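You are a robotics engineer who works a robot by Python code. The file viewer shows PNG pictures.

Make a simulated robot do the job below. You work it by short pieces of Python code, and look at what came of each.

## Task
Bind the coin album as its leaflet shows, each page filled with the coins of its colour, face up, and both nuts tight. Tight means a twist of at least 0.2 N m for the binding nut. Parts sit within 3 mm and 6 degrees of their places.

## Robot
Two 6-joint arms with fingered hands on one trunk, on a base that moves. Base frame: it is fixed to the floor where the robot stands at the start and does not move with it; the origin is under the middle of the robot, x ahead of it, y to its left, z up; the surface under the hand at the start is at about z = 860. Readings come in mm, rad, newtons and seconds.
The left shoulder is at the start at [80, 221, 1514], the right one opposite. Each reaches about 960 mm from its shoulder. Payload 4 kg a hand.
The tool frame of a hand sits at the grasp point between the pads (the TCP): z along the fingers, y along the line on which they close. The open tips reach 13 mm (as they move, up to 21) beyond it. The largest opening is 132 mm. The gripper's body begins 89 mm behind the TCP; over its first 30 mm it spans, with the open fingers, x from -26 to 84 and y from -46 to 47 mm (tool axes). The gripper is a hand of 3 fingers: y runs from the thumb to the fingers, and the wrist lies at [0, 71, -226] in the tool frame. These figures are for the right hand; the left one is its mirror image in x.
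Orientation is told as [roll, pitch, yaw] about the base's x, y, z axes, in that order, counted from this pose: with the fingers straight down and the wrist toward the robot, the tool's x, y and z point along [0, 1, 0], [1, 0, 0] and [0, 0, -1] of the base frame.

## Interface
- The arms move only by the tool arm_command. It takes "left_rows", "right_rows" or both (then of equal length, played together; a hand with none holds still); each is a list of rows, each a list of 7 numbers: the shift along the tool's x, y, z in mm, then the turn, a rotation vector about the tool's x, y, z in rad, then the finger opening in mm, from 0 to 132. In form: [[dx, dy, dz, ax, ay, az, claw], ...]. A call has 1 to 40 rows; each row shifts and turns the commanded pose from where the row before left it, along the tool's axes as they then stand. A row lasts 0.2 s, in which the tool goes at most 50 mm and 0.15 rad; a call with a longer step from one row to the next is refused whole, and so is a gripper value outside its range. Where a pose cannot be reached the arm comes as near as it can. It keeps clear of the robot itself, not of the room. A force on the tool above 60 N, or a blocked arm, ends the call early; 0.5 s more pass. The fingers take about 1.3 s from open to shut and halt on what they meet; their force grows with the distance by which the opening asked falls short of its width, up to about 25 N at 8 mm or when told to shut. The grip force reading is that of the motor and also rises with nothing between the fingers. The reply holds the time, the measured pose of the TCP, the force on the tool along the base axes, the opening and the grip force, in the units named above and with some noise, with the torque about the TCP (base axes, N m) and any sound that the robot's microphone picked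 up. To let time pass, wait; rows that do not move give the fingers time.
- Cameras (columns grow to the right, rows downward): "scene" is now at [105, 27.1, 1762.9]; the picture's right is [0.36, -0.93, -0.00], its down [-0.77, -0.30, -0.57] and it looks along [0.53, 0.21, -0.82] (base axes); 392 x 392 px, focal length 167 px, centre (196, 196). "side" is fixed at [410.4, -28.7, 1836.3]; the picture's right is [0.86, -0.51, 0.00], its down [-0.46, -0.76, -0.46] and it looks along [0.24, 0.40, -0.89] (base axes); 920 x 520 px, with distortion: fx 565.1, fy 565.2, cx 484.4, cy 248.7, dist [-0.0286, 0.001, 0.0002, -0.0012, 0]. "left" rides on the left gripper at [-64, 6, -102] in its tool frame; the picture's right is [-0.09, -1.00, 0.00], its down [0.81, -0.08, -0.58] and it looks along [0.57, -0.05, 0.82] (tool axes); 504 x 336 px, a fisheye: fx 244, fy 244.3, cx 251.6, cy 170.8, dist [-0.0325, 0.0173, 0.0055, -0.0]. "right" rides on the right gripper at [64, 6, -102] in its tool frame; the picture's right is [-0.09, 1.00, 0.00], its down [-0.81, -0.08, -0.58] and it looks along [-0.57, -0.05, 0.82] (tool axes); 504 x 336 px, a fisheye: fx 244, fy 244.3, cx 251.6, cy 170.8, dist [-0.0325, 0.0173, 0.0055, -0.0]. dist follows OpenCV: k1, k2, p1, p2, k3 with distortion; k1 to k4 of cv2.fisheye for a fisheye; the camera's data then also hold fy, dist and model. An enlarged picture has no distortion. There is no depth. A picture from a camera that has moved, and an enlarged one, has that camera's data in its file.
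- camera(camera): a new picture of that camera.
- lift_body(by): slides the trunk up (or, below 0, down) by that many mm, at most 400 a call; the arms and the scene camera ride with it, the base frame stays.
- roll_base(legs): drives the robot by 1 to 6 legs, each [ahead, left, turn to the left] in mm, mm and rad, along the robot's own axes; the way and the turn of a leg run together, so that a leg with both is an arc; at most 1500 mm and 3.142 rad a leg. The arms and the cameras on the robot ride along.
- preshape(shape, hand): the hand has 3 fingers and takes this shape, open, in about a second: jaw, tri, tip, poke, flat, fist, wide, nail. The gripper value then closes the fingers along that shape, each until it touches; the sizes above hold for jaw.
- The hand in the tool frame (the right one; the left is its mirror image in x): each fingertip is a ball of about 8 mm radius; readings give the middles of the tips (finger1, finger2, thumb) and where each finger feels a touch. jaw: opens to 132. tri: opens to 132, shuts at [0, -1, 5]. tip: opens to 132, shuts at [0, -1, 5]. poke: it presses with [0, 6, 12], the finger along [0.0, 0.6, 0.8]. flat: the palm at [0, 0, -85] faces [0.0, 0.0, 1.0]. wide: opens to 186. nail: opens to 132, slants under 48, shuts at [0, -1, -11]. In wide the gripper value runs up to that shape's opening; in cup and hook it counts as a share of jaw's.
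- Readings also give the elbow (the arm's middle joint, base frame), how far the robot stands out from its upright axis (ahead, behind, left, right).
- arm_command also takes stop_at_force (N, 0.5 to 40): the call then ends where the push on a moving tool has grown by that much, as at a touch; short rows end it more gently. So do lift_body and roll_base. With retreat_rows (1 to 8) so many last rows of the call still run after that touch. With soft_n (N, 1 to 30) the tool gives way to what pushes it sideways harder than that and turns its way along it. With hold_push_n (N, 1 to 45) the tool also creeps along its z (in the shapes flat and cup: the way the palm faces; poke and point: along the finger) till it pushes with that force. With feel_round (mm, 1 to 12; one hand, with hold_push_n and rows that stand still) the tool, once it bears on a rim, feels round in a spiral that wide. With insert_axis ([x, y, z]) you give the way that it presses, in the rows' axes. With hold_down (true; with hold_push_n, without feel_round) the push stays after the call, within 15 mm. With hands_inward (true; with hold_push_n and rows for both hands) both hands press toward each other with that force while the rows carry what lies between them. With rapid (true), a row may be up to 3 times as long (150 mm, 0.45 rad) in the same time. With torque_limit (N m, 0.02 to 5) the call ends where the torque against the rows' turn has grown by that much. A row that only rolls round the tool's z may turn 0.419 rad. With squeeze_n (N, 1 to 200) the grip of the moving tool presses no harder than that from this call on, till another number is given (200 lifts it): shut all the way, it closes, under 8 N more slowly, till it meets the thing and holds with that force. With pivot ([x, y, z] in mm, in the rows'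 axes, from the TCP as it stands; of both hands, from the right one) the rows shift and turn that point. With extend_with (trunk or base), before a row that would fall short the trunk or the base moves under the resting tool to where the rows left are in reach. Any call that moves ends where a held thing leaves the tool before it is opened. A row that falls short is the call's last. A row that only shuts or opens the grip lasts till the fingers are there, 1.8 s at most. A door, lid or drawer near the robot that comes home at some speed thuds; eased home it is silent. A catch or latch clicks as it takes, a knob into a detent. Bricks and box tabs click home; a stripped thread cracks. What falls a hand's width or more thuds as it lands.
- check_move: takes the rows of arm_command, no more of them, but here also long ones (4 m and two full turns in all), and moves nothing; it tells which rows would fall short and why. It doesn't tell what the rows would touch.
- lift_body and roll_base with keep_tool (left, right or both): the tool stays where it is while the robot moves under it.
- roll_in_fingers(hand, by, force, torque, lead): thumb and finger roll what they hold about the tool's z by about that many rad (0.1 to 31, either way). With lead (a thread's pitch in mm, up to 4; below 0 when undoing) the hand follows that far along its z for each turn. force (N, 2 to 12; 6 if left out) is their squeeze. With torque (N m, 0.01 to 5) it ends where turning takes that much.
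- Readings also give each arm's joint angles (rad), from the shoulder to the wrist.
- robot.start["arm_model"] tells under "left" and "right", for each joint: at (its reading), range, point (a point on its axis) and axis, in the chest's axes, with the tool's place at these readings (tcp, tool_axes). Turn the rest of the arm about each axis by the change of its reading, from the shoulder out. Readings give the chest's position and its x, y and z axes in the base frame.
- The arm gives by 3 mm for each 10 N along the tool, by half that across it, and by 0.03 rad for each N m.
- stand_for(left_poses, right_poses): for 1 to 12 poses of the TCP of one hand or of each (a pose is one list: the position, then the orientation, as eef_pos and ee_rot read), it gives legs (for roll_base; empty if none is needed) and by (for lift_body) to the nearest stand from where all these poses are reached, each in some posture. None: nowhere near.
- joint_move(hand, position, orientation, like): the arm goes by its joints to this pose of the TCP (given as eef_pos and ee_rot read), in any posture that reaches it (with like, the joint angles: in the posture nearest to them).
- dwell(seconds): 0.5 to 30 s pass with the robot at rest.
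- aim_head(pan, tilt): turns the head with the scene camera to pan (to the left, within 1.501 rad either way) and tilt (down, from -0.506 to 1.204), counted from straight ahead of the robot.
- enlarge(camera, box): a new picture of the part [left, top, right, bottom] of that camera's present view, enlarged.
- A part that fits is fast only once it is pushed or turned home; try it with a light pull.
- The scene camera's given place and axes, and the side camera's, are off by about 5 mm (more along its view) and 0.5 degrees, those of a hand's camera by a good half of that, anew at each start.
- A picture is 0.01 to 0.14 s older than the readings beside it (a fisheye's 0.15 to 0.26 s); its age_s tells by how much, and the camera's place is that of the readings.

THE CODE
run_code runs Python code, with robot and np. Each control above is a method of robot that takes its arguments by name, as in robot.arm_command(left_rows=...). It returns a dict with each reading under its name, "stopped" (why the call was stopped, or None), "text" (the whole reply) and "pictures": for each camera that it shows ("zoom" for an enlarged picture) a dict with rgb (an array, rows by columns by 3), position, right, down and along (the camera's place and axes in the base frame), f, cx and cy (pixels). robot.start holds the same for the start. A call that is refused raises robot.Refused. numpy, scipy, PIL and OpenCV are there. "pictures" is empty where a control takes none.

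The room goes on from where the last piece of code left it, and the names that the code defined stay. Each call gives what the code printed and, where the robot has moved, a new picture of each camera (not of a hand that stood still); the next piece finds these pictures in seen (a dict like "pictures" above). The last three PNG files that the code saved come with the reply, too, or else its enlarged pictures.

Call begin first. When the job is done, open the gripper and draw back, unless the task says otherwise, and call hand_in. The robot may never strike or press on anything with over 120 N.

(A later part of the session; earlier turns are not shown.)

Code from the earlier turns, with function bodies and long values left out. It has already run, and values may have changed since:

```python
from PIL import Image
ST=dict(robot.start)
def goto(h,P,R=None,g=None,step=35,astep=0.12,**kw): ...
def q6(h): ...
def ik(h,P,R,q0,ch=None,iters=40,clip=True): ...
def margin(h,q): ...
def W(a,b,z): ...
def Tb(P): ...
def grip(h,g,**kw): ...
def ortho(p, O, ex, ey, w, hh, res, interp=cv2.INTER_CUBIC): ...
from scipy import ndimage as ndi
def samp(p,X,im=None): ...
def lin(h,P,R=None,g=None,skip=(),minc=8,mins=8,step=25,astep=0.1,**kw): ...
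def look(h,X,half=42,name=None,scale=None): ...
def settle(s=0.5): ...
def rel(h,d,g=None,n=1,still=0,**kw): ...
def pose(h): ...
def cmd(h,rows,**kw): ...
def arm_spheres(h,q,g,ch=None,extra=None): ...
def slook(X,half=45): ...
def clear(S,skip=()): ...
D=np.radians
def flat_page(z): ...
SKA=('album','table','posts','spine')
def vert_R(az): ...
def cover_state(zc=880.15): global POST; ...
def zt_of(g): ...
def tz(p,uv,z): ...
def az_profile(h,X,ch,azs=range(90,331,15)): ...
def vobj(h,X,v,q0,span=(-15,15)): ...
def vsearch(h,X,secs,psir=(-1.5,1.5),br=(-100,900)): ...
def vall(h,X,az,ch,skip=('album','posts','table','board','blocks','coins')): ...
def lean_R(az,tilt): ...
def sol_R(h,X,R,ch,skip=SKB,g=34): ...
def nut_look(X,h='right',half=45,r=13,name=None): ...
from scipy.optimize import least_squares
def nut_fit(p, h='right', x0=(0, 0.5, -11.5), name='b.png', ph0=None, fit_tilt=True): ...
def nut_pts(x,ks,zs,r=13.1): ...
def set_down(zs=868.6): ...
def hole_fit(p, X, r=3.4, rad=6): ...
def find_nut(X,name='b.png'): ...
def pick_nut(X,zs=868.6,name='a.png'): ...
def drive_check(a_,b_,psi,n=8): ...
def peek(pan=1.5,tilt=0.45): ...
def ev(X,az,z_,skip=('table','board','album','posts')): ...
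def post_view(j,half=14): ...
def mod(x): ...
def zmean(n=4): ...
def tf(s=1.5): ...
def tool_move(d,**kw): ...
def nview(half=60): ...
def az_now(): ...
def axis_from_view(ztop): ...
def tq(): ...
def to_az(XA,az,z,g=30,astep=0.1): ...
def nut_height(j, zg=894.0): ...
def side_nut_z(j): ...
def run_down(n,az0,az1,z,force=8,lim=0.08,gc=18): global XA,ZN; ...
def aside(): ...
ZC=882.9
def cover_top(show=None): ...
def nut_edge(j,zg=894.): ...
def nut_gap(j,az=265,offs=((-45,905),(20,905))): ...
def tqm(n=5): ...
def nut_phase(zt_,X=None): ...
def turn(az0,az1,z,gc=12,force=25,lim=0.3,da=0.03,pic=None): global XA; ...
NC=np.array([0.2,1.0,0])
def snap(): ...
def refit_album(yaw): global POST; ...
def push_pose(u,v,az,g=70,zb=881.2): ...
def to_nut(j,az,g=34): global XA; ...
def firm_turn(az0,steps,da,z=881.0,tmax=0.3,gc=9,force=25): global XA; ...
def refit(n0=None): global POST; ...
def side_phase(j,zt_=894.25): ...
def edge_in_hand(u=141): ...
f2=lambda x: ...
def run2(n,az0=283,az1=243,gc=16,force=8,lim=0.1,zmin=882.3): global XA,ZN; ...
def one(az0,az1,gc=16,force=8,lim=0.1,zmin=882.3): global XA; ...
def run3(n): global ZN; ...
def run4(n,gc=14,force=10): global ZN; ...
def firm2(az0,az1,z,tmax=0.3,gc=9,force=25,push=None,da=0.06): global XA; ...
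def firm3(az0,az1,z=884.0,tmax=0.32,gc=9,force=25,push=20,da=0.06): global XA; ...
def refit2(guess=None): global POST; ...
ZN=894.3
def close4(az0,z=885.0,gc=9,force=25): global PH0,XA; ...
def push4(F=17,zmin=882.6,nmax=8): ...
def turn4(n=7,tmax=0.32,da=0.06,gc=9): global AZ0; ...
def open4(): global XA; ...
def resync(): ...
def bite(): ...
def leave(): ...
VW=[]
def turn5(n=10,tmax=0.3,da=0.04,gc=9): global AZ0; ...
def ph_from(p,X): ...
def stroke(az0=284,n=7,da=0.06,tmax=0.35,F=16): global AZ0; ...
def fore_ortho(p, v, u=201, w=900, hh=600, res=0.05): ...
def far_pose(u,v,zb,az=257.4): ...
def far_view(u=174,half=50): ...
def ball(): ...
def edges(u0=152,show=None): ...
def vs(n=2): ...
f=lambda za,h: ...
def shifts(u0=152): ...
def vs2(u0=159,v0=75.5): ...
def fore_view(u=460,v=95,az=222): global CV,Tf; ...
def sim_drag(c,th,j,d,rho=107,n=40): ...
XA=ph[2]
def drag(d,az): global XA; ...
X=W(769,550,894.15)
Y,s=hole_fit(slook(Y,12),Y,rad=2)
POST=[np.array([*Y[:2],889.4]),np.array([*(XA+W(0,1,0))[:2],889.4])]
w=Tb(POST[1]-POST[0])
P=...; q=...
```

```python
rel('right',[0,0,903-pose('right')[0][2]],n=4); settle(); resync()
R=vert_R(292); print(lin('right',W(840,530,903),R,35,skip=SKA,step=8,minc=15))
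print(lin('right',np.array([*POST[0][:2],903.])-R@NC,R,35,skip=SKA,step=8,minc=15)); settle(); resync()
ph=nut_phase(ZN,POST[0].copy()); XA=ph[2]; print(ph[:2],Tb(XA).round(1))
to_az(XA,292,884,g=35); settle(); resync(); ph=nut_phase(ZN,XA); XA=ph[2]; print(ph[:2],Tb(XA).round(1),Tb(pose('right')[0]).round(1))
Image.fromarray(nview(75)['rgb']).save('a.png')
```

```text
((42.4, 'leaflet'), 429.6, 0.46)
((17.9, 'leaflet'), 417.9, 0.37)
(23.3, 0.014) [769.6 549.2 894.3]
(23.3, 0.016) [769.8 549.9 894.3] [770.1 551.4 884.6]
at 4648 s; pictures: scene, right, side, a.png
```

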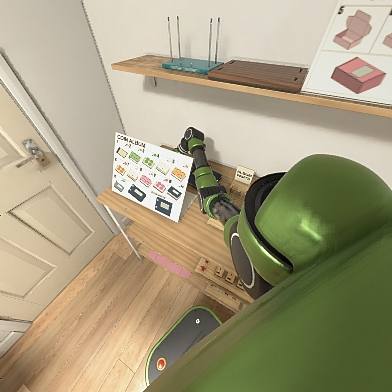

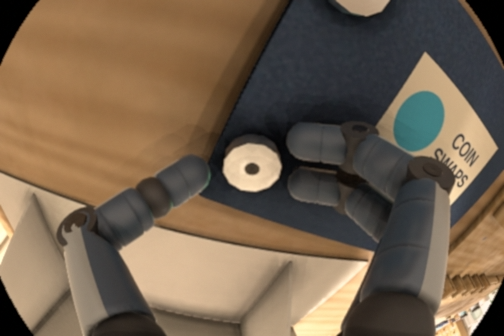

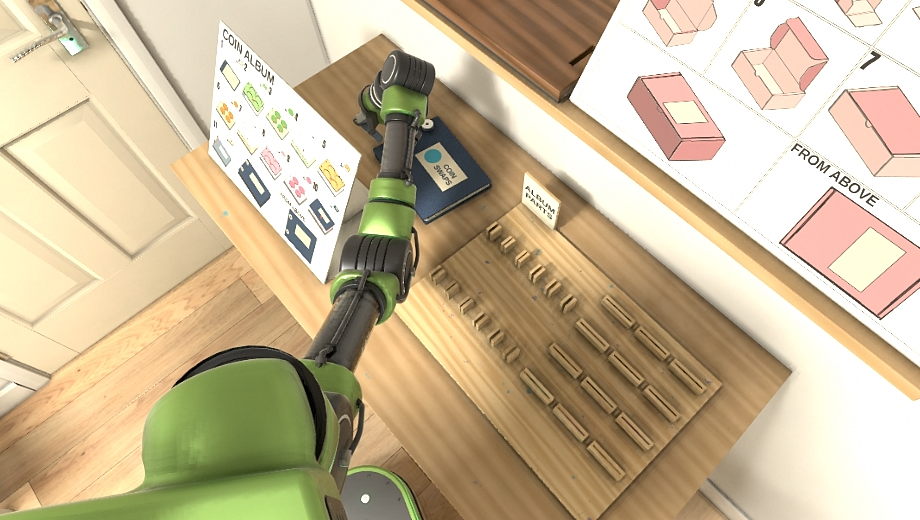

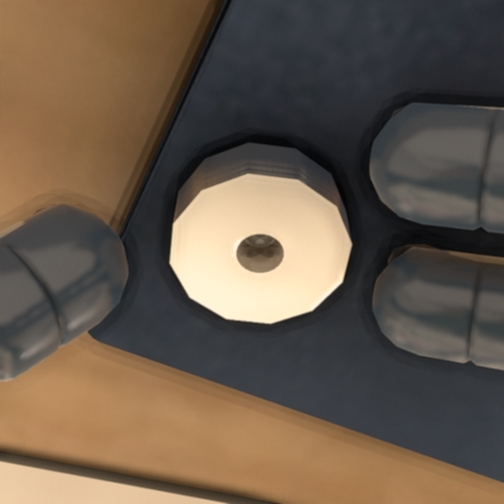

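```python
to_az(XA,292,883.2,g=35); settle(); resync()
cmd('right',[[0,0,0,0,0,0,g] for g in(26,21,17,17)],squeeze_n=8); settle(); snap(); resync(); P=pose('right')[0]; print(Tb(P).round(1))
if P[2]>882.2:
    drag((-4,-41),297)
X=W(855,503,894.15); Y,s=hole_fit(slook(X,16),X,rad=9); Y,s=hole_fit(slook(Y,12),Y,rad=2); POST=[np.array([*(XA+W(-0.5,1.3,0))[:2],889.4]),np.array([*Y[:2],889.4])]
w=Tb(POST[1]-POST[0]); print(Tb(np.array(POST)).round(1),np.linalg.norm(w),np.degrees(np.arctan2(w[1],w[0])))
Image.fromarray(nview(75)['rgb']).save('a.png')
```

```text
w 20.7 g 8.0 y [18.1, 18.1, -18.9] z [-11.9, -11.9, -12.8] touch [-10.3, -9.8, -13.4] F [ 0.  -2.8 -0.2] Tz -0.01 az 291.9
[768.3 551.4 882.6]
w 20.4 g 7.9 y [18.1, 17.7, -18.9] z [-11.9, -12.2, -12.8] touch [-8.4, -9.3, -13.6] F [ 1.1 -1.7  0.2] Tz -0.03 az 296.9
(28.0, 0.013) [766.8 509.3 894.3] [764.3 509.5 880.5]
[[766.3 510.6 889.4]
 [865.3 504.6 889.4]] 99.22361608114369 -3.4807886178230216
at 4667 s; pictures: scene, right, side, a.png
```

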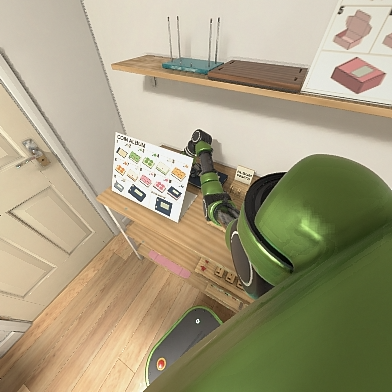

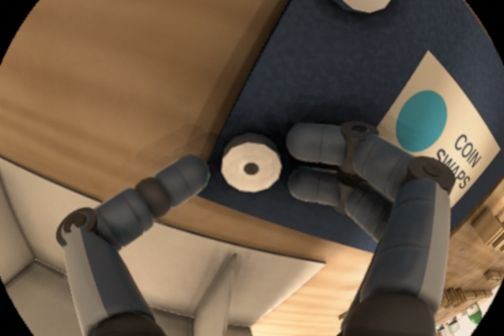

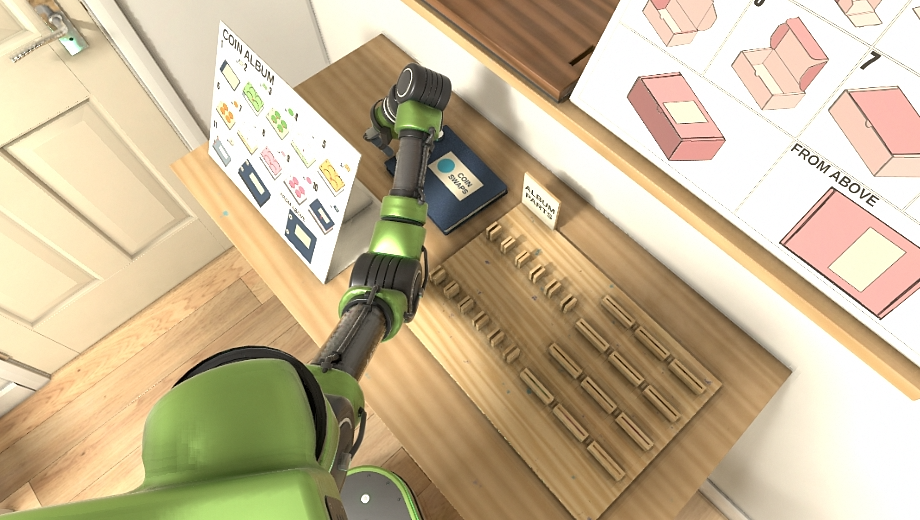

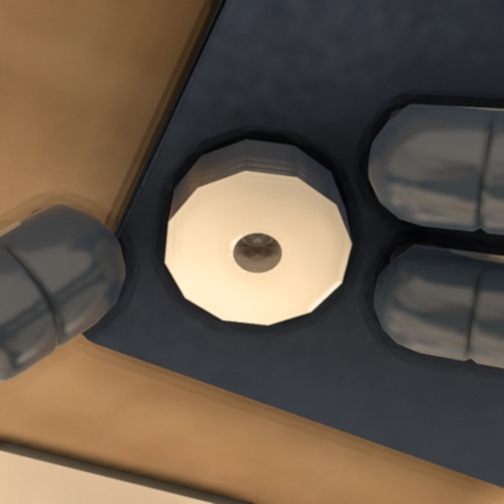

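```python
rel('right',[0,0,5],n=2); settle(); resync()
def stroke2(az0=284,steps=(0.02,)*5+(0.05,)*6,tmax=0.35,F=16):
    global AZ0
    for k in range(3):
        resync(); close4(az0,885.0)
        if bite(): break
        print('no bite, again'); cmd('right',[[0,0,0,0,0,0,g] for g in(24,35,35)])
    else: return None
    import io,contextlib
    with contextlib.redirect_stdout(io.StringIO()): push4(F=F,nmax=9)
    snap()
    if not bite(): print('bite lost'); open4(); resync(); return None
    AZ0=az_now(); X=np.array([*XA[:2],ZN]); print('  start: nut',ph_from(nview(60),X)[0],'T',-tqm(3)[2])
    for da in steps:
        r=cmd('right',[[0,0,0,0,0,da/2,9]]*2,torque_limit=0.3,pivot=[*map(float,NC)]); T1=-tq()[2]
        snd=[l for l in r['text'].split('\n') if 'sound' in l or 'hear' in l or 'crack' in l]
        T2=-tqm(2)[2]; ph=ph_from(nview(60),X)
        print('  az',az_now(),'T %.2f then %.2f'%(T1,T2),'nut',ph[0],'F',ST['right_mean force'],'z',ST['right_eef_pos'][2],'w',ST['right_width'],snd)
        if T2>tmax or T1>0.42 or r['stopped'] or snd or ST['right_width']<13.5 or ST['right_eef_pos'][2]<882.3: break
    print('held',-tqm(4)[2],ST['right_touch']); open4(); resync()
stroke2()
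```

```text
phase (28.1, 0.01) [766.1 509.1 894.3] TCP [765.  511.1 886.2]
w 17.8 g 24.9 y [17.3, 18.3, -12.0] z [-11.3, -10.6, -15.3] touch [-4.4, -4.3, -6.8] F [ 0.1 -0.2 -2.6] Tz 0.04 az 284.3
[764.7 509.1 886.3]
w 18.7 g 25.0 y [17.3, 17.0, -13.6] z [-11.3, -12.4, -16.2] touch [-3.7, -5.0, -6.0] F [  0.3   1.9 -16.9] Tz 0.0 az 284.4
  start: nut 29.1 T -0.031
  az 283.6 T 0.15 then 0.10 nut 28.5 F [1.01, -1.85, 17.26] z 885.9 w 18.7 []
  az 282.4 T 0.12 then 0.15 nut 27.0 F [-0.02, -1.5, 15.57] z 885.8 w 18.7 []
  az 281.4 T 0.12 then 0.18 nut 26.5 F [0.53, -0.95, 15.82] z 885.8 w 18.8 []
  az 279.9 T 0.18 then 0.21 nut 26.4 F [1.3, -1.34, 14.96] z 885.9 w 18.8 []
  az 279.2 T 0.19 then 0.20 nut 26.2 F [0.57, -1.02, 15.23] z 885.9 w 18.8 []
  az 276.1 T 0.20 then 0.19 nut 26.6 F [2.38, 0.73, 14.9] z 886.1 w 18.6 []
  az 273.4 T 0.34 then 0.28 nut 26.3 F [2.49, 1.21, 15.35] z 886.3 w 18.6 []
  az 270.8 T 0.38 then 0.43 nut 26.2 F [2.28, 1.13, 17.0] z 886.5 w 18.6 []
held 0.399 [[7.4, 11.8, -3.5], [-7.2, 12.1, -3.8], [2.2, -10.3, -6.8]]
hand 13.6 nut 1.6 (26.5, 0.012) [765.4 509.3] z 886.6
at 4732 s; pictures: scene, right, side, a.png
```

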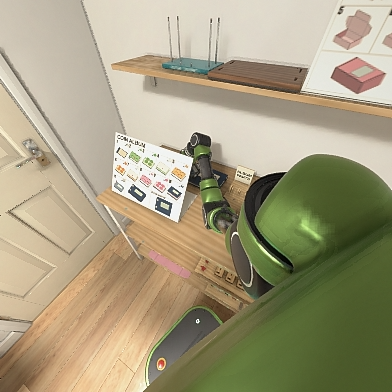

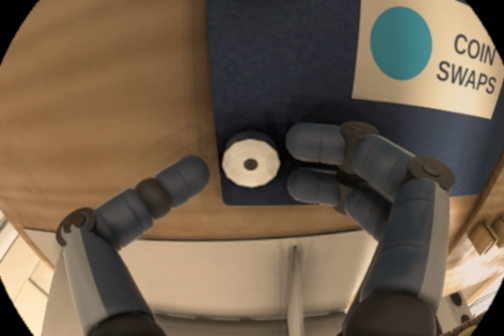

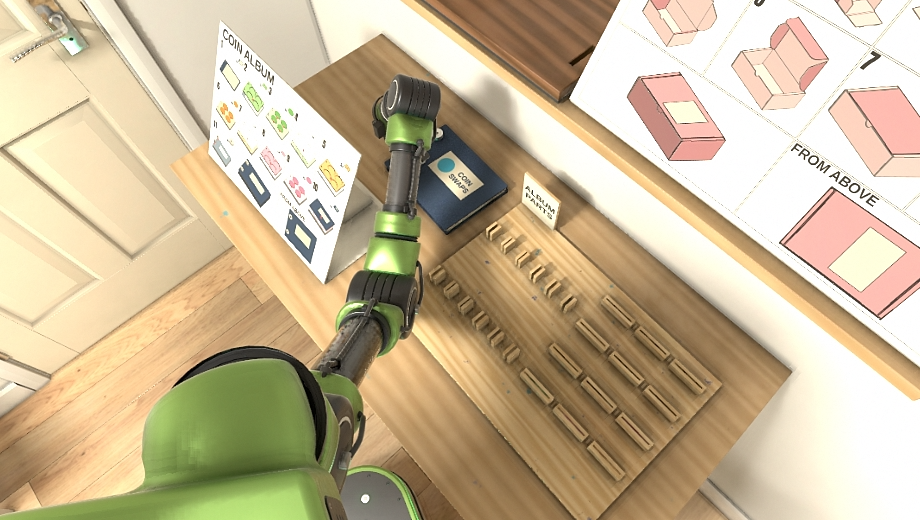

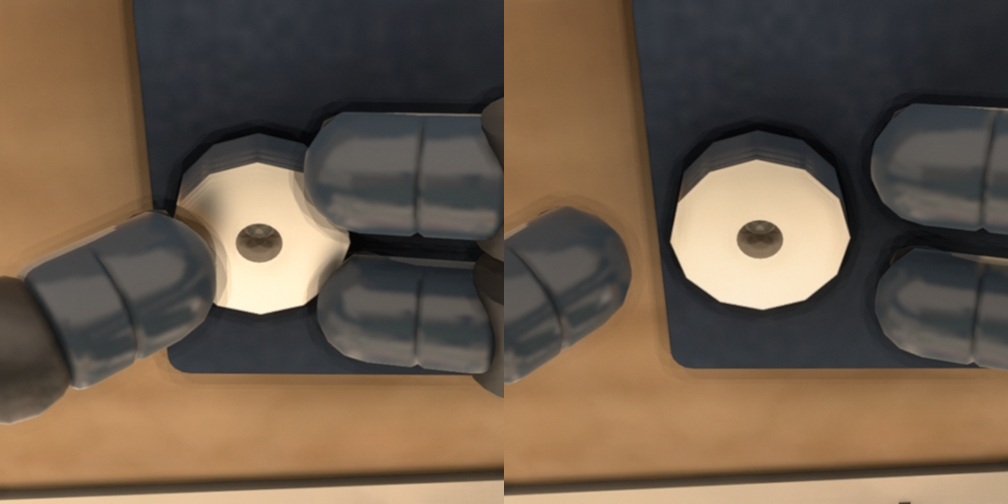

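```python
HV={}
def hole_view(j,az=272,z=890):
    global XA
    to_az(XA,az,z,g=35); settle(); resync(); ph=nut_phase(ZN,XA); XA=ph[2]; to_az(XA,az,z,g=35); settle(); resync(); ph=nut_phase(ZN,XA); XA=ph[2]
    ims=[]; 
    for k in range(4):
        p=look('right',XA,42); Y,s=hole_fit(p,XA,rad=1.5); C=np.array(p['position'])-Y; e=C*[1,1,0]/np.linalg.norm(C[:2]); 
        ims.append(ortho(p,Y,np.cross(e,[0,0,1.]),-e,600,600,0.015).astype(float)); big=ortho(p,Y,np.cross(e,[0,0,1.]),-e,600,800,0.06)
    im=np.mean(ims,0); im=np.clip((im/150)**0.8*255,0,255).astype(np.uint8); HV[j]=(im,big,np.degrees(np.arctan2(np.linalg.norm(C[:2]),C[2])),np.linalg.norm(C)); print(ph[:2],Tb(XA).round(1),HV[j][2:])
hole_view(0); Image.fromarray(np.hstack([np.vstack([HV[0][0],np.zeros((200,600,3),np.uint8)]),HV[0][1]])).save('a.png')
```

```text
(26.4, 0.014) [766.4 509.6 894.3] (np.float64(33.08170623485324), np.float64(113.88440497307703))
at 4739 s; pictures: scene, side, a.png
```

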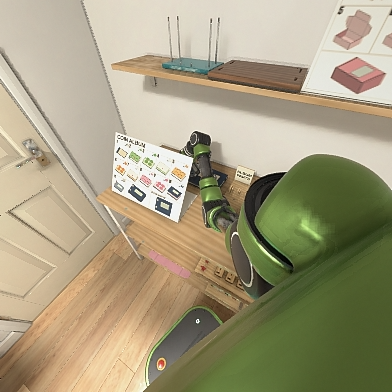

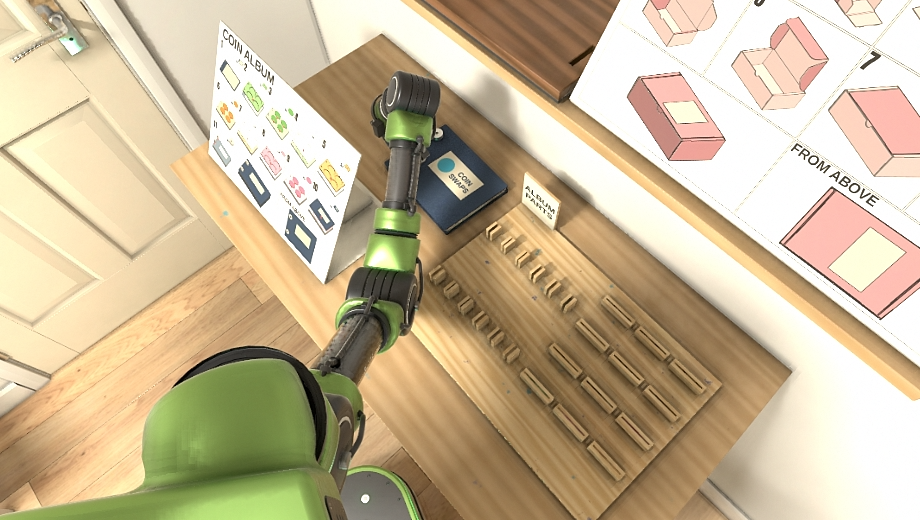

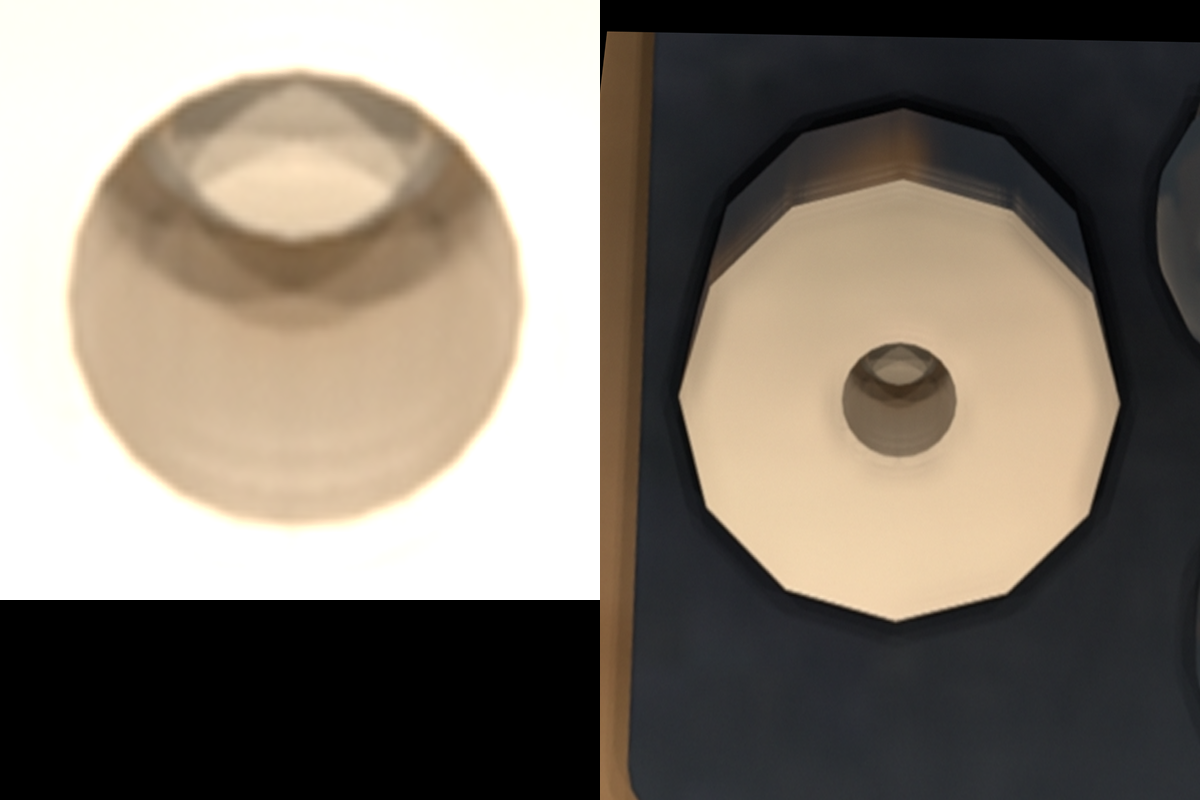

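```python
POST[0]=np.array([*XA[:2],889.4]); XN0=XA.copy()
rel('right',[0,0,903-pose('right')[0][2]],n=3); settle(); resync()
R=vert_R(272); X=XN0+W(90*np.cos(D(-4.5)),90*np.sin(D(-4.5)),0); print(lin('right',np.array([*X[:2],903.])-R@NC,R,35,skip=SKA,step=8,minc=15)); settle(); resync()
ph=nut_phase(ZN,X.copy()); XA=ph[2]; print(ph[:2],Tb(XA).round(1))
hole_view(1); POST[1]=np.array([*XA[:2],889.4]); w=Tb(POST[1]-POST[0]); print(np.linalg.norm(w),np.degrees(np.arctan2(w[1],w[0])))
Image.fromarray(np.vstack([np.hstack([HV[0][0],HV[1][0]]),np.hstack([HV[0][1][50:650],HV[1][1][50:650]])])).save('a.png')
```

```text
((42.6, 'leaflet'), 416.2, 0.44)
(5.0, 0.013) [855.6 502.7 894.3]
(4.9, 0.011) [857.4 503.  894.3] (np.float64(32.72949339594963), np.float64(113.54572077368618))
91.2659827164598 -4.185624446541637
at 4757 s; pictures: scene, right, side, a.png
```

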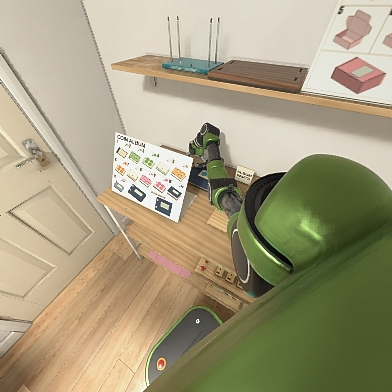

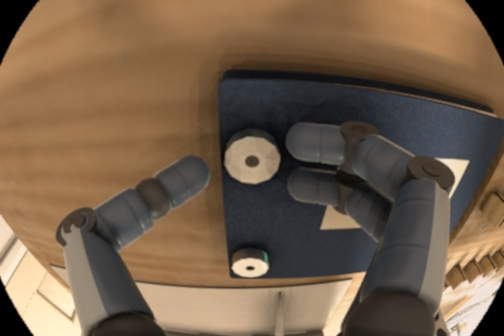

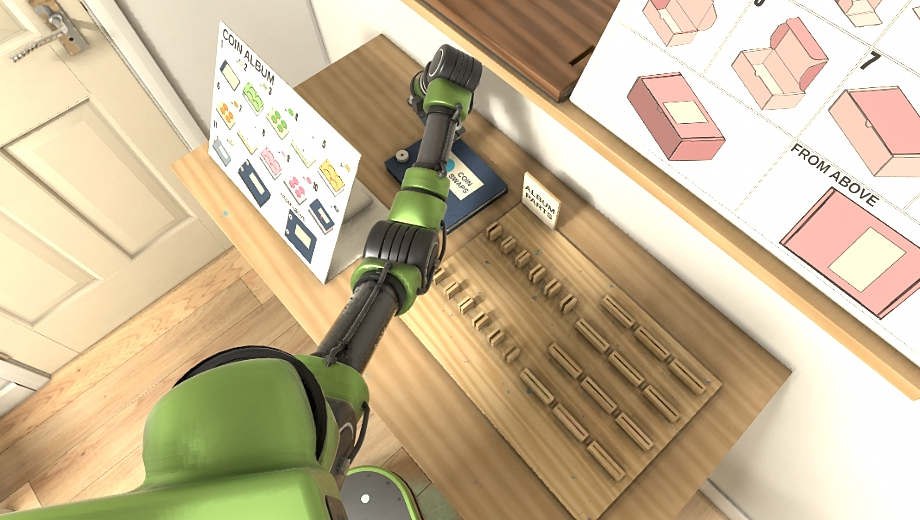

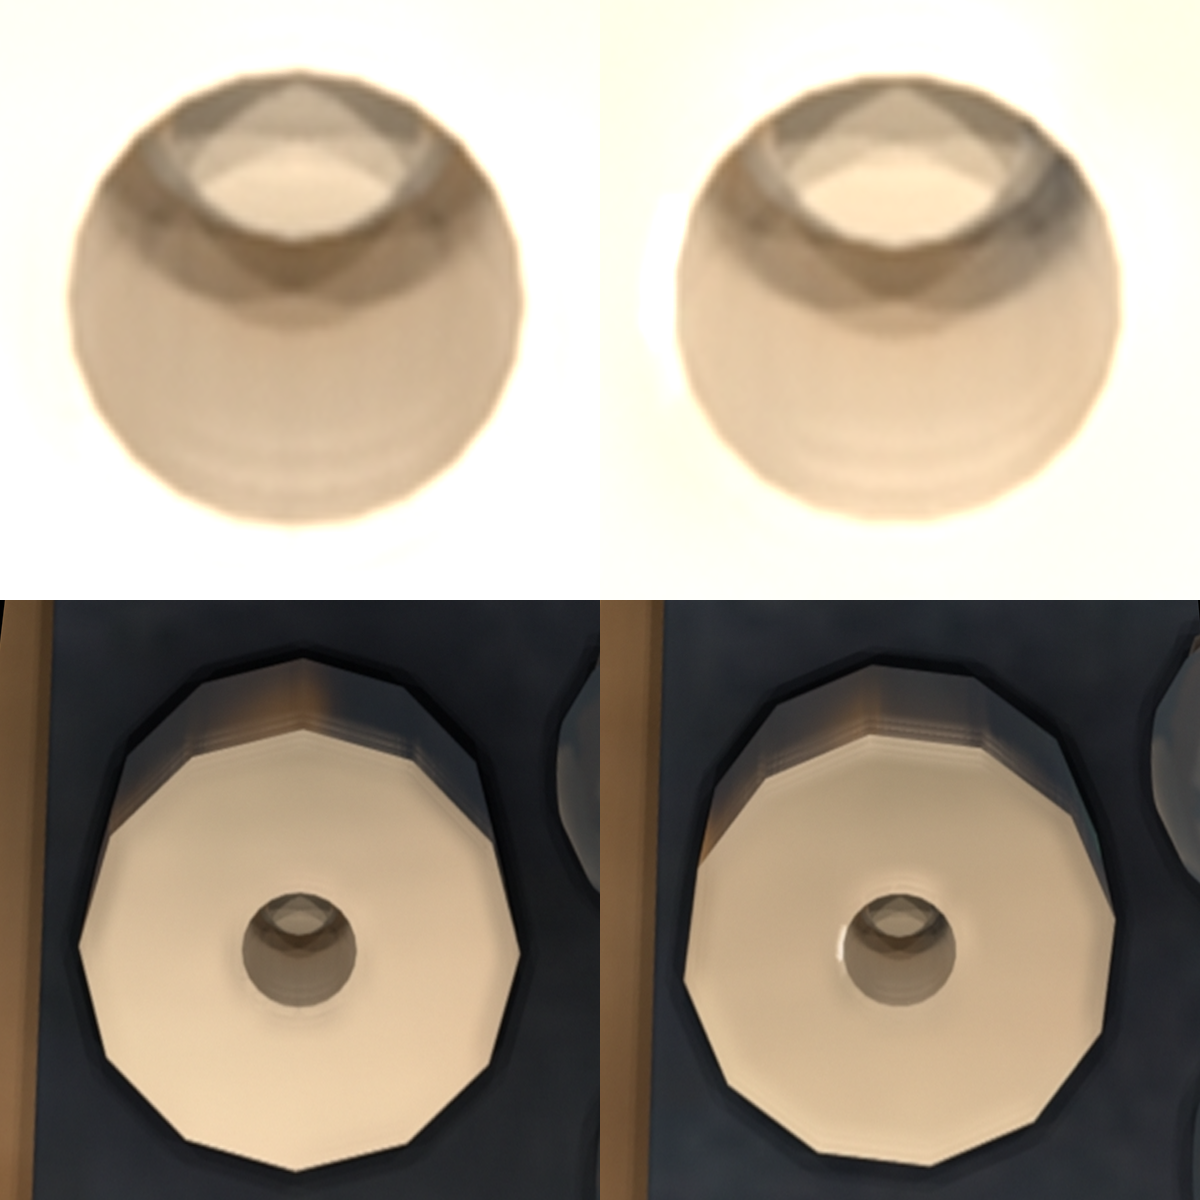

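```python
stroke2(steps=(0.03,)*14,tmax=0.36)
```

```text
phase (4.9, 0.012) [856.6 502.7 894.3] TCP [854.2 503.3 884.4]
w 15.9 g 22.9 y [16.9, 16.2, -12.4] z [-11.4, -11.0, -15.2] touch [-3.7, -3.8, -5.8] F [-0.4  1.  -3.3] Tz 0.07 az 283.6
[854.9 503.4 888.2]
w 17.2 g 24.8 y [16.9, 16.2, -12.7] z [-11.4, -11.0, -16.5] touch [-4.3, -4.0, -6.5] F [ -1.8   1.8 -15.7] Tz 0.09 az 283.6
  start: nut 5.3 T -0.053
  az 282.3 T 0.16 then 0.15 nut 4.6 F [0.47, -4.3, 17.16] z 885.9 w 17.7 []
  az 281.2 T 0.27 then 0.30 nut 4.5 F [-0.79, -2.45, 17.24] z 885.8 w 17.7 []
  az 279.3 T 0.33 then 0.36 nut 3.5 F [1.52, -0.16, 14.91] z 885.9 w 17.7 []
  az 277.7 T 0.31 then 0.36 nut 2.6 F [0.43, -0.08, 15.39] z 885.9 w 17.7 []
held 0.343 [[7.9, 12.1, -4.2], [-6.6, 12.2, -4.2], [3.2, -9.2, -7.0]]
hand 5.9 nut 1.5 (3.4, 0.014) [854.2 503.9] z 886.8
at 4812 s; pictures: scene, right, side, a.png
```

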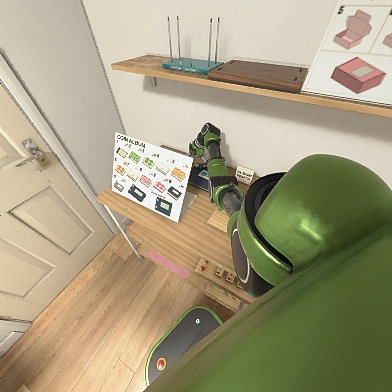

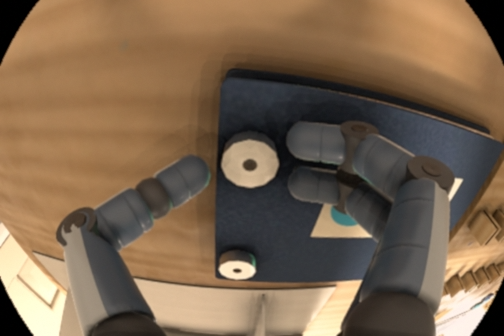

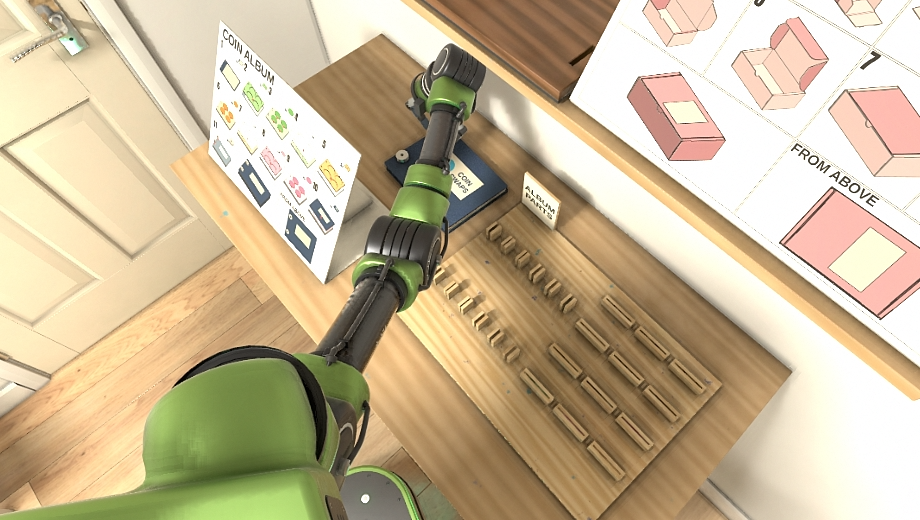

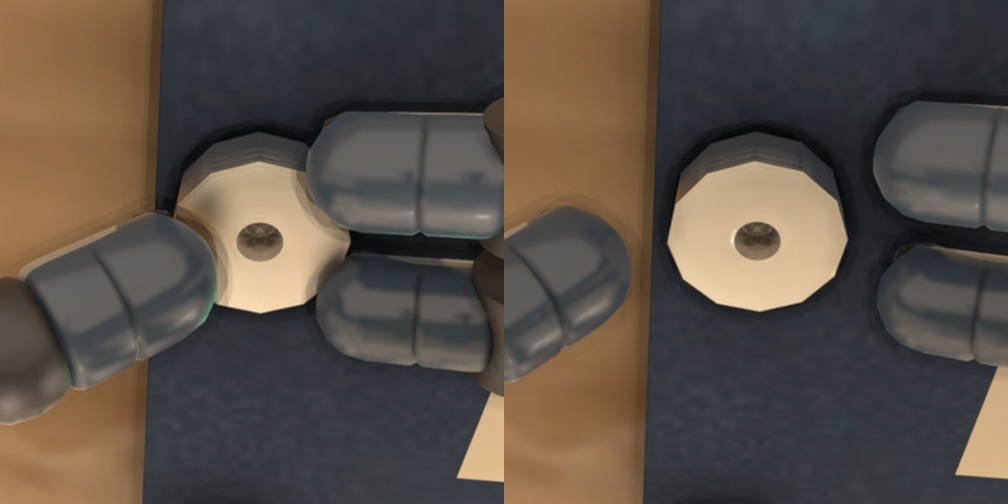

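```python
def steps_(steps,tmax=0.42):
    X=np.array([*XA[:2],ZN])
    for da in steps:
        r=cmd('right',[[0,0,0,0,0,da/2,9]]*2,torque_limit=0.3,pivot=[*map(float,NC)]); T1=-tq()[2]
        snd=[l for l in r['text'].split('\n') if 'sound' in l or 'hear' in l or 'crack' in l]
        T2=-tqm(3)[2]; p=nview(60); ph=ph_from(p,X)
        print('  az',az_now(),'T %.2f then %.2f'%(T1,T2),'nut',ph[0],'edge %.1f'%hinge_ang(p),'F',ST['right_mean force'],'z',ST['right_eef_pos'][2],'w',ST['right_width'],snd)
        if T2>tmax or T1>tmax+0.05 or r['stopped'] or snd or ST['right_width']<13.5 or ST['right_eef_pos'][2]<882.3: return False
    return True
def hinge_ang(p):
    # direction of the cover's hinge edge beside the nut, from the hand camera
    Y,s=hole_fit(p,np.array([*XA[:2],ZN]),rad=4); T_=flat_page(ZC); u_,v_=T_[1][:,0],T_[1][:,1]; Y0=np.array([*Y[:2],ZC]); ds=np.arange(-21,-11,0.05); vs_=np.r_[np.arange(-34,-19,1.5),np.arange(6,16,1.5)]; o=[];vv=[]
    for v in vs_:
        c=samp(p,np.array([[Y0+u_*d+v_*(v+dv) for d in ds] for dv in(-0.5,0,0.5)])); g=(np.log(c[...,0]+8)-np.log(c[...,2]+8)).mean(0); d=-ndi.gaussian_filter1d(g,4,order=1)
        if np.isfinite(d).all() and d[8:-8].max()>0.03: o.append(ds[d[8:-8].argmax()+8]); vv.append(v)
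    if len(o)<6: return np.nan
    k=least_squares(lambda x:x[0]*np.array(vv)+x[1]-o,[0,np.median(o)],loss='cauchy',f_scale=0.1).x
    return np.degrees(np.arctan2(Tb(v_)[1],Tb(v_)[0]))-np.degrees(k[0])
resync(); close4(284,885.0); print(bite())
if bite():
    push4(F=8); AZ0=az_now(); print('T0',-tqm(4)[2],'edge',hinge_ang(nview(60)))
    ok=steps_((0.03,)*6)
```

```text
phase (3.3, 0.016) [855.1 502.5 894.3] TCP [855.3 505.5 880.2]
w 18.3 g 19.0 y [16.1, 15.1, -15.8] z [-11.6, -12.1, -13.9] touch [-12.1, -12.3, -14.6] F [-0.1 -0.7  0.5] Tz 0.0 az 283.2
[855.4 505.6 879.9]
False
at 4822 s; pictures: scene, right, side, a.png
```

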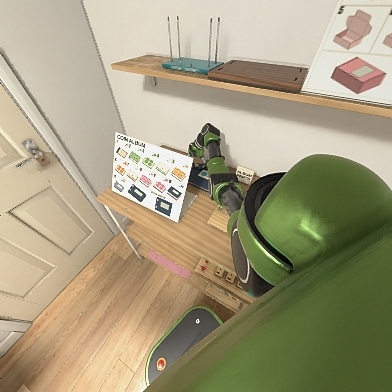

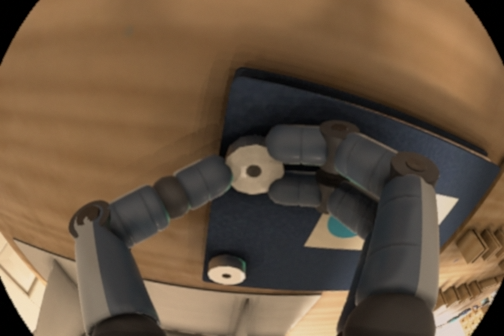

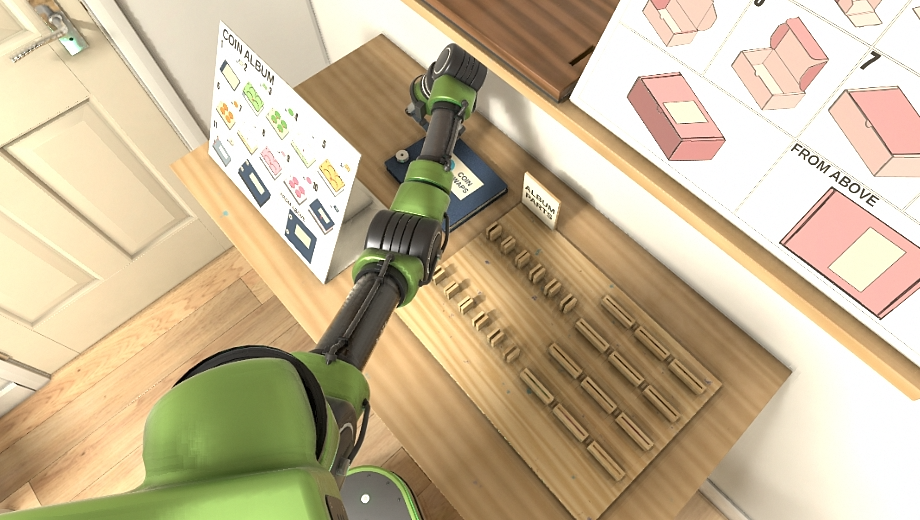

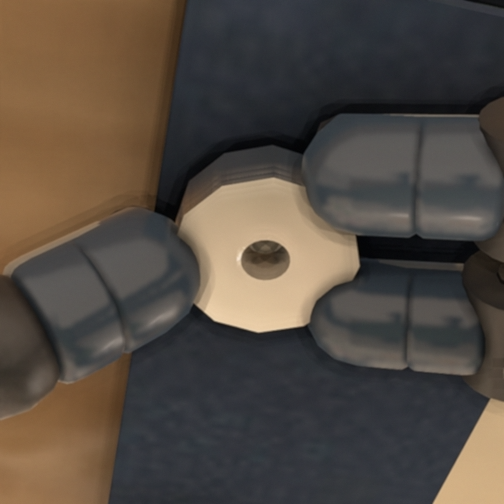

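```python
def close4(az0,z=885.0,gc=9,force=25):
    global XA,PH0
    grip('right',36); settle(); resync(); P,R=pose('right')
    if P[2]<z+1.5: rel('right',[0,0,z+3-P[2]]); settle(); resync()
    XA=nut_phase(ZN,XA)[2]; to_az(XA,az0,z+3,g=35); settle(); resync()
    for k in range(4):
        XA=nut_phase(ZN,XA)[2]; to_az(XA,az0,z,g=35); settle(); resync(); PH0=nut_phase(ZN,XA); P,R=pose('right'); e=PH0[2]-(P+R@NC)
        if abs(P[2]-z)<1.0 and np.linalg.norm(e[:2])<1.5: break
    print('phase',PH0[:2],Tb(PH0[2]).round(1),'TCP',Tb(P).round(1),k)
    cmd('right',[[0,0,0,0,0,0,g] for g in(22,16,gc,gc)],squeeze_n=force); settle(); snap()
cmd('right',[[0,0,0,0,0,0,g] for g in(24,35,35)]); settle()
close4(284,885.0); print(bite())
if bite():
    push4(F=8); AZ0=az_now(); print('T0',-tqm(4)[2],'edge',hinge_ang(nview(60)))
    ok=steps_((0.03,)*6)
Image.fromarray(nview(75)['rgb']).save('a.png')
```

```text
phase (3.3, 0.013) [856.9 501.8 894.3] TCP [856.3 503.3 885. ] 3
w 17.4 g 24.7 y [16.3, 16.8, -14.5] z [-11.0, -10.9, -14.6] touch [-3.6, -4.4, -7.4] F [-0.4  1.3 -2.7] Tz 0.03 az 283.6
True
  Fz 2.7 z 886.8 w 17.4 [-4.0, -4.5, -7.0]
  Fz 3.7 z 886.7 w 17.4 [-3.6, -4.5, -6.7]
  Fz 5.5 z 886.7 w 17.4 [-3.7, -3.4, -6.9]
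  Fz 6.8 z 886.7 w 17.6 [-3.8, -4.7, -6.5]
  Fz 8.3 z 886.7 w 17.6 [-3.7, -4.0, -6.6]
T0 -0.045 edge -4.527335523273151
  az 282.2 T 0.08 then 0.08 nut 3.3 edge -4.5 F [-0.9, -4.81, 8.86] z 886.6 w 17.4 []
  az 280.6 T 0.09 then 0.14 nut 3.0 edge -4.2 F [-0.78, -5.8, 8.11] z 886.7 w 17.4 []
  az 279.2 T 0.26 then 0.26 nut 2.5 edge -4.6 F [0.23, -2.69, 8.27] z 885.9 w 17.4 []
  az 277.7 T 0.30 then 0.29 nut 2.4 edge -4.4 F [1.03, -3.14, 7.83] z 885.9 w 17.8 []
  az 275.9 T 0.30 then 0.28 nut 2.3 edge -4.4 F [2.66, -0.52, 8.26] z 886.0 w 17.4 []
  az 273.9 T 0.29 then 0.31 nut 1.0 edge -4.5 F [0.54, -3.01, 7.57] z 886.1 w 17.4 []
at 4881 s; pictures: scene, right, side, a.png
```

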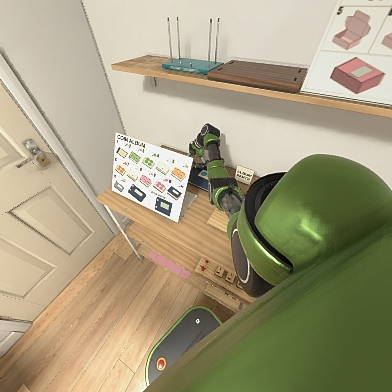

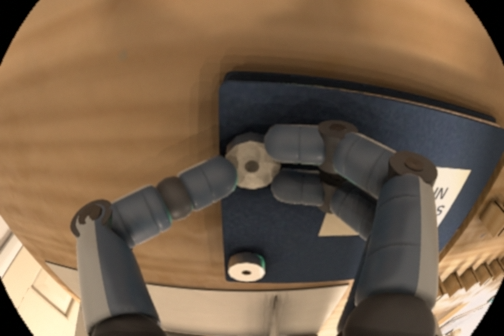

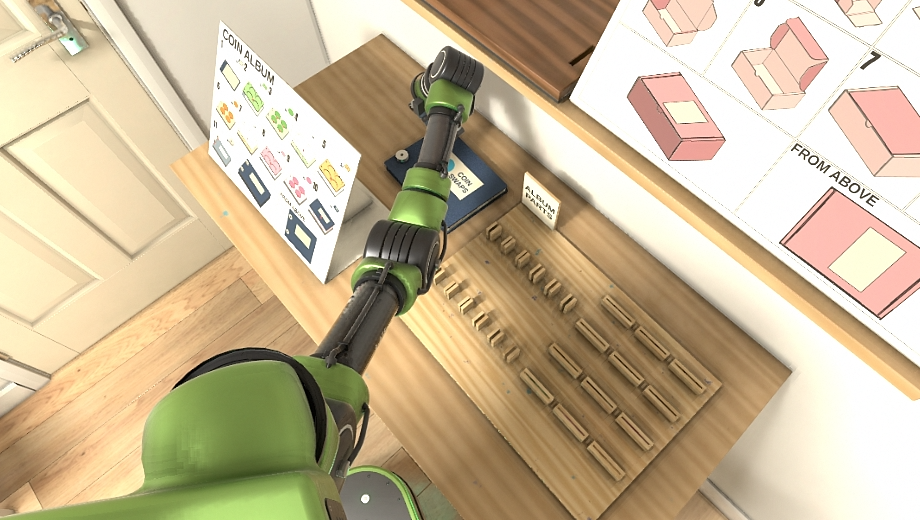

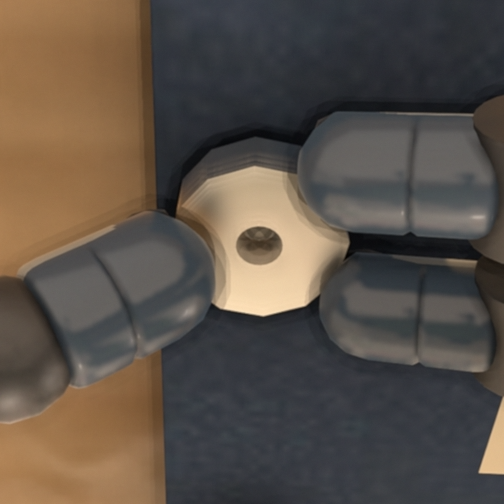

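```python
push4(F=15)
ok=steps_((0.035,)*7); print(ok)
Image.fromarray(nview(75)['rgb']).save('a.png')
```

```text
Fz 7.6 z 886.1 w 17.4 [-4.4, -4.3, -7.1]
  Fz 7.7 z 886.2 w 17.2 [-4.5, -4.2, -6.3]
  Fz 10.2 z 886.2 w 17.2 [-3.6, -3.2, -6.9]
  Fz 12.0 z 886.2 w 17.2 [-3.4, -4.0, -7.0]
  Fz 13.7 z 886.1 w 17.2 [-3.7, -3.6, -7.3]
  Fz 15.0 z 886.1 w 17.2 [-4.2, -4.5, -8.2]
  az 272.1 T 0.32 then 0.34 nut 29.5 edge -4.6 F [1.83, -2.74, 15.52] z 886.1 w 17.3 []
  az 270.2 T 0.35 then 0.34 nut 27.5 edge -4.7 F [0.47, -4.66, 15.66] z 885.9 w 17.3 []
  az 267.9 T 0.37 then 0.33 nut 25.4 edge -4.7 F [0.99, -1.27, 15.51] z 886.0 w 17.3 []
  az 266.2 T 0.33 then 0.33 nut 24.1 edge -4.7 F [2.11, -3.16, 14.73] z 886.0 w 17.6 []
  az 264.1 T 0.32 then 0.31 nut 23.6 edge -4.7 F [1.82, -3.67, 14.99] z 886.0 w 17.5 []
  az 262.3 T 0.33 then 0.35 nut 22.6 edge -4.6 F [2.87, -3.0, 15.56] z 885.8 w 17.5 []
  az 260.1 T 0.26 then 0.32 nut 21.8 edge -4.7 F [2.63, -3.0, 15.47] z 885.8 w 17.6 []
True
at 4911 s; pictures: scene, right, side, a.png
```

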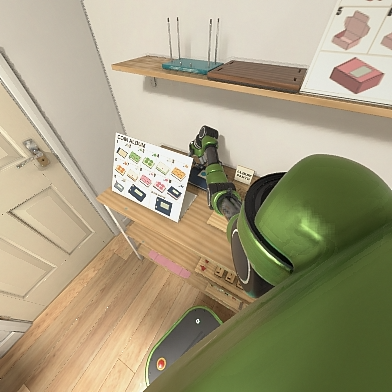

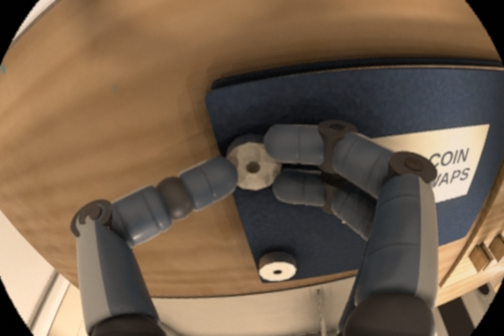

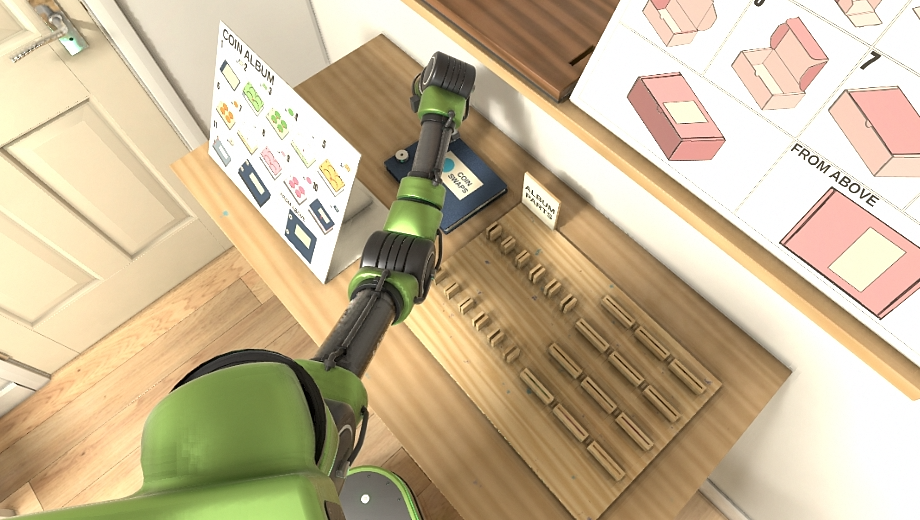

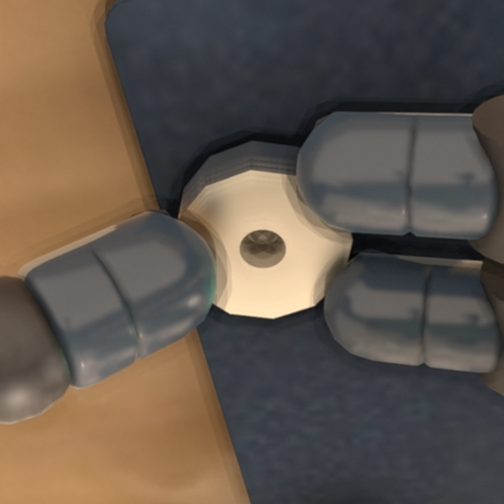

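```python
def depth_of(p,X):
    Y,s=hole_fit(p,X,rad=5); C=np.array(p['position'])-Y; e=C*[1,1,0]/np.linalg.norm(C[:2]); t=np.linalg.norm(C[:2])/C[2]
    im=ortho(p,Y,np.cross(e,[0,0,1.]),-e,40,600,0.015).astype(float); g=np.log(im.mean((1,2))+8); d=ndi.gaussian_filter1d(g,4,order=1); y=(np.arange(600)-300)*0.015
    def pk(sg,lo,hi):
        k=np.where((y>lo)&(y<hi))[0]; i=k[(sg*d[k]).argmax()]; a,b,c=sg*d[i-1:i+2]; return y[i]+0.015*0.5*(a-c)/(a-2*b+c)
    y0,y1,yp=pk(-1,-3.8,-3.0),pk(1,3.0,3.8),pk(-1,-1.3,-0.3); off=(yp-(y0+y1)/2)
    return round(float((2.3-off)/t),3),round(float(off),3),round(float(np.degrees(np.arctan(t))),2),round(float(y1-y0),2)
old=[depth_of(v,W(858.5,497.3,ZN)) for a,v in VW]; print('earlier',[o[0] for o in old],np.mean([o[0] for o in old[:5]]),np.mean([o[0] for o in old[-5:]]),old[0])
now=[]
for k in range(5): settle(); now.append(depth_of(nview(60),np.array([*XA[:2],ZN])))
print('now, pushed',[o[0] for o in now],now[0])
open4(); resync()
fr=[]
for k in range(5): settle(); fr.append(depth_of(nview(60),np.array([*XA[:2],ZN])))
print('now, free',[o[0] for o in fr],fr[0])
```

```text
earlier [4.752, 4.77, 4.76, 4.79, 4.775, 4.788, 4.774, 4.775, 4.768, 4.771, 4.746] 4.7694 4.766800000000001 (4.752, -0.821, 33.29, 6.48)
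now, pushed [4.751, 4.758, 4.756, 4.756, 4.76] (4.751, -0.908, 34.02, 6.58)
hand 23.6 nut 10.8 (22.5, 0.015) [856.4 503.3] z 888.2
now, free [4.788, 4.791, 4.781, 4.801, 4.79] (4.788, -0.907, 33.81, 6.67)
at 4930 s; pictures: scene, right, side, a.png
```

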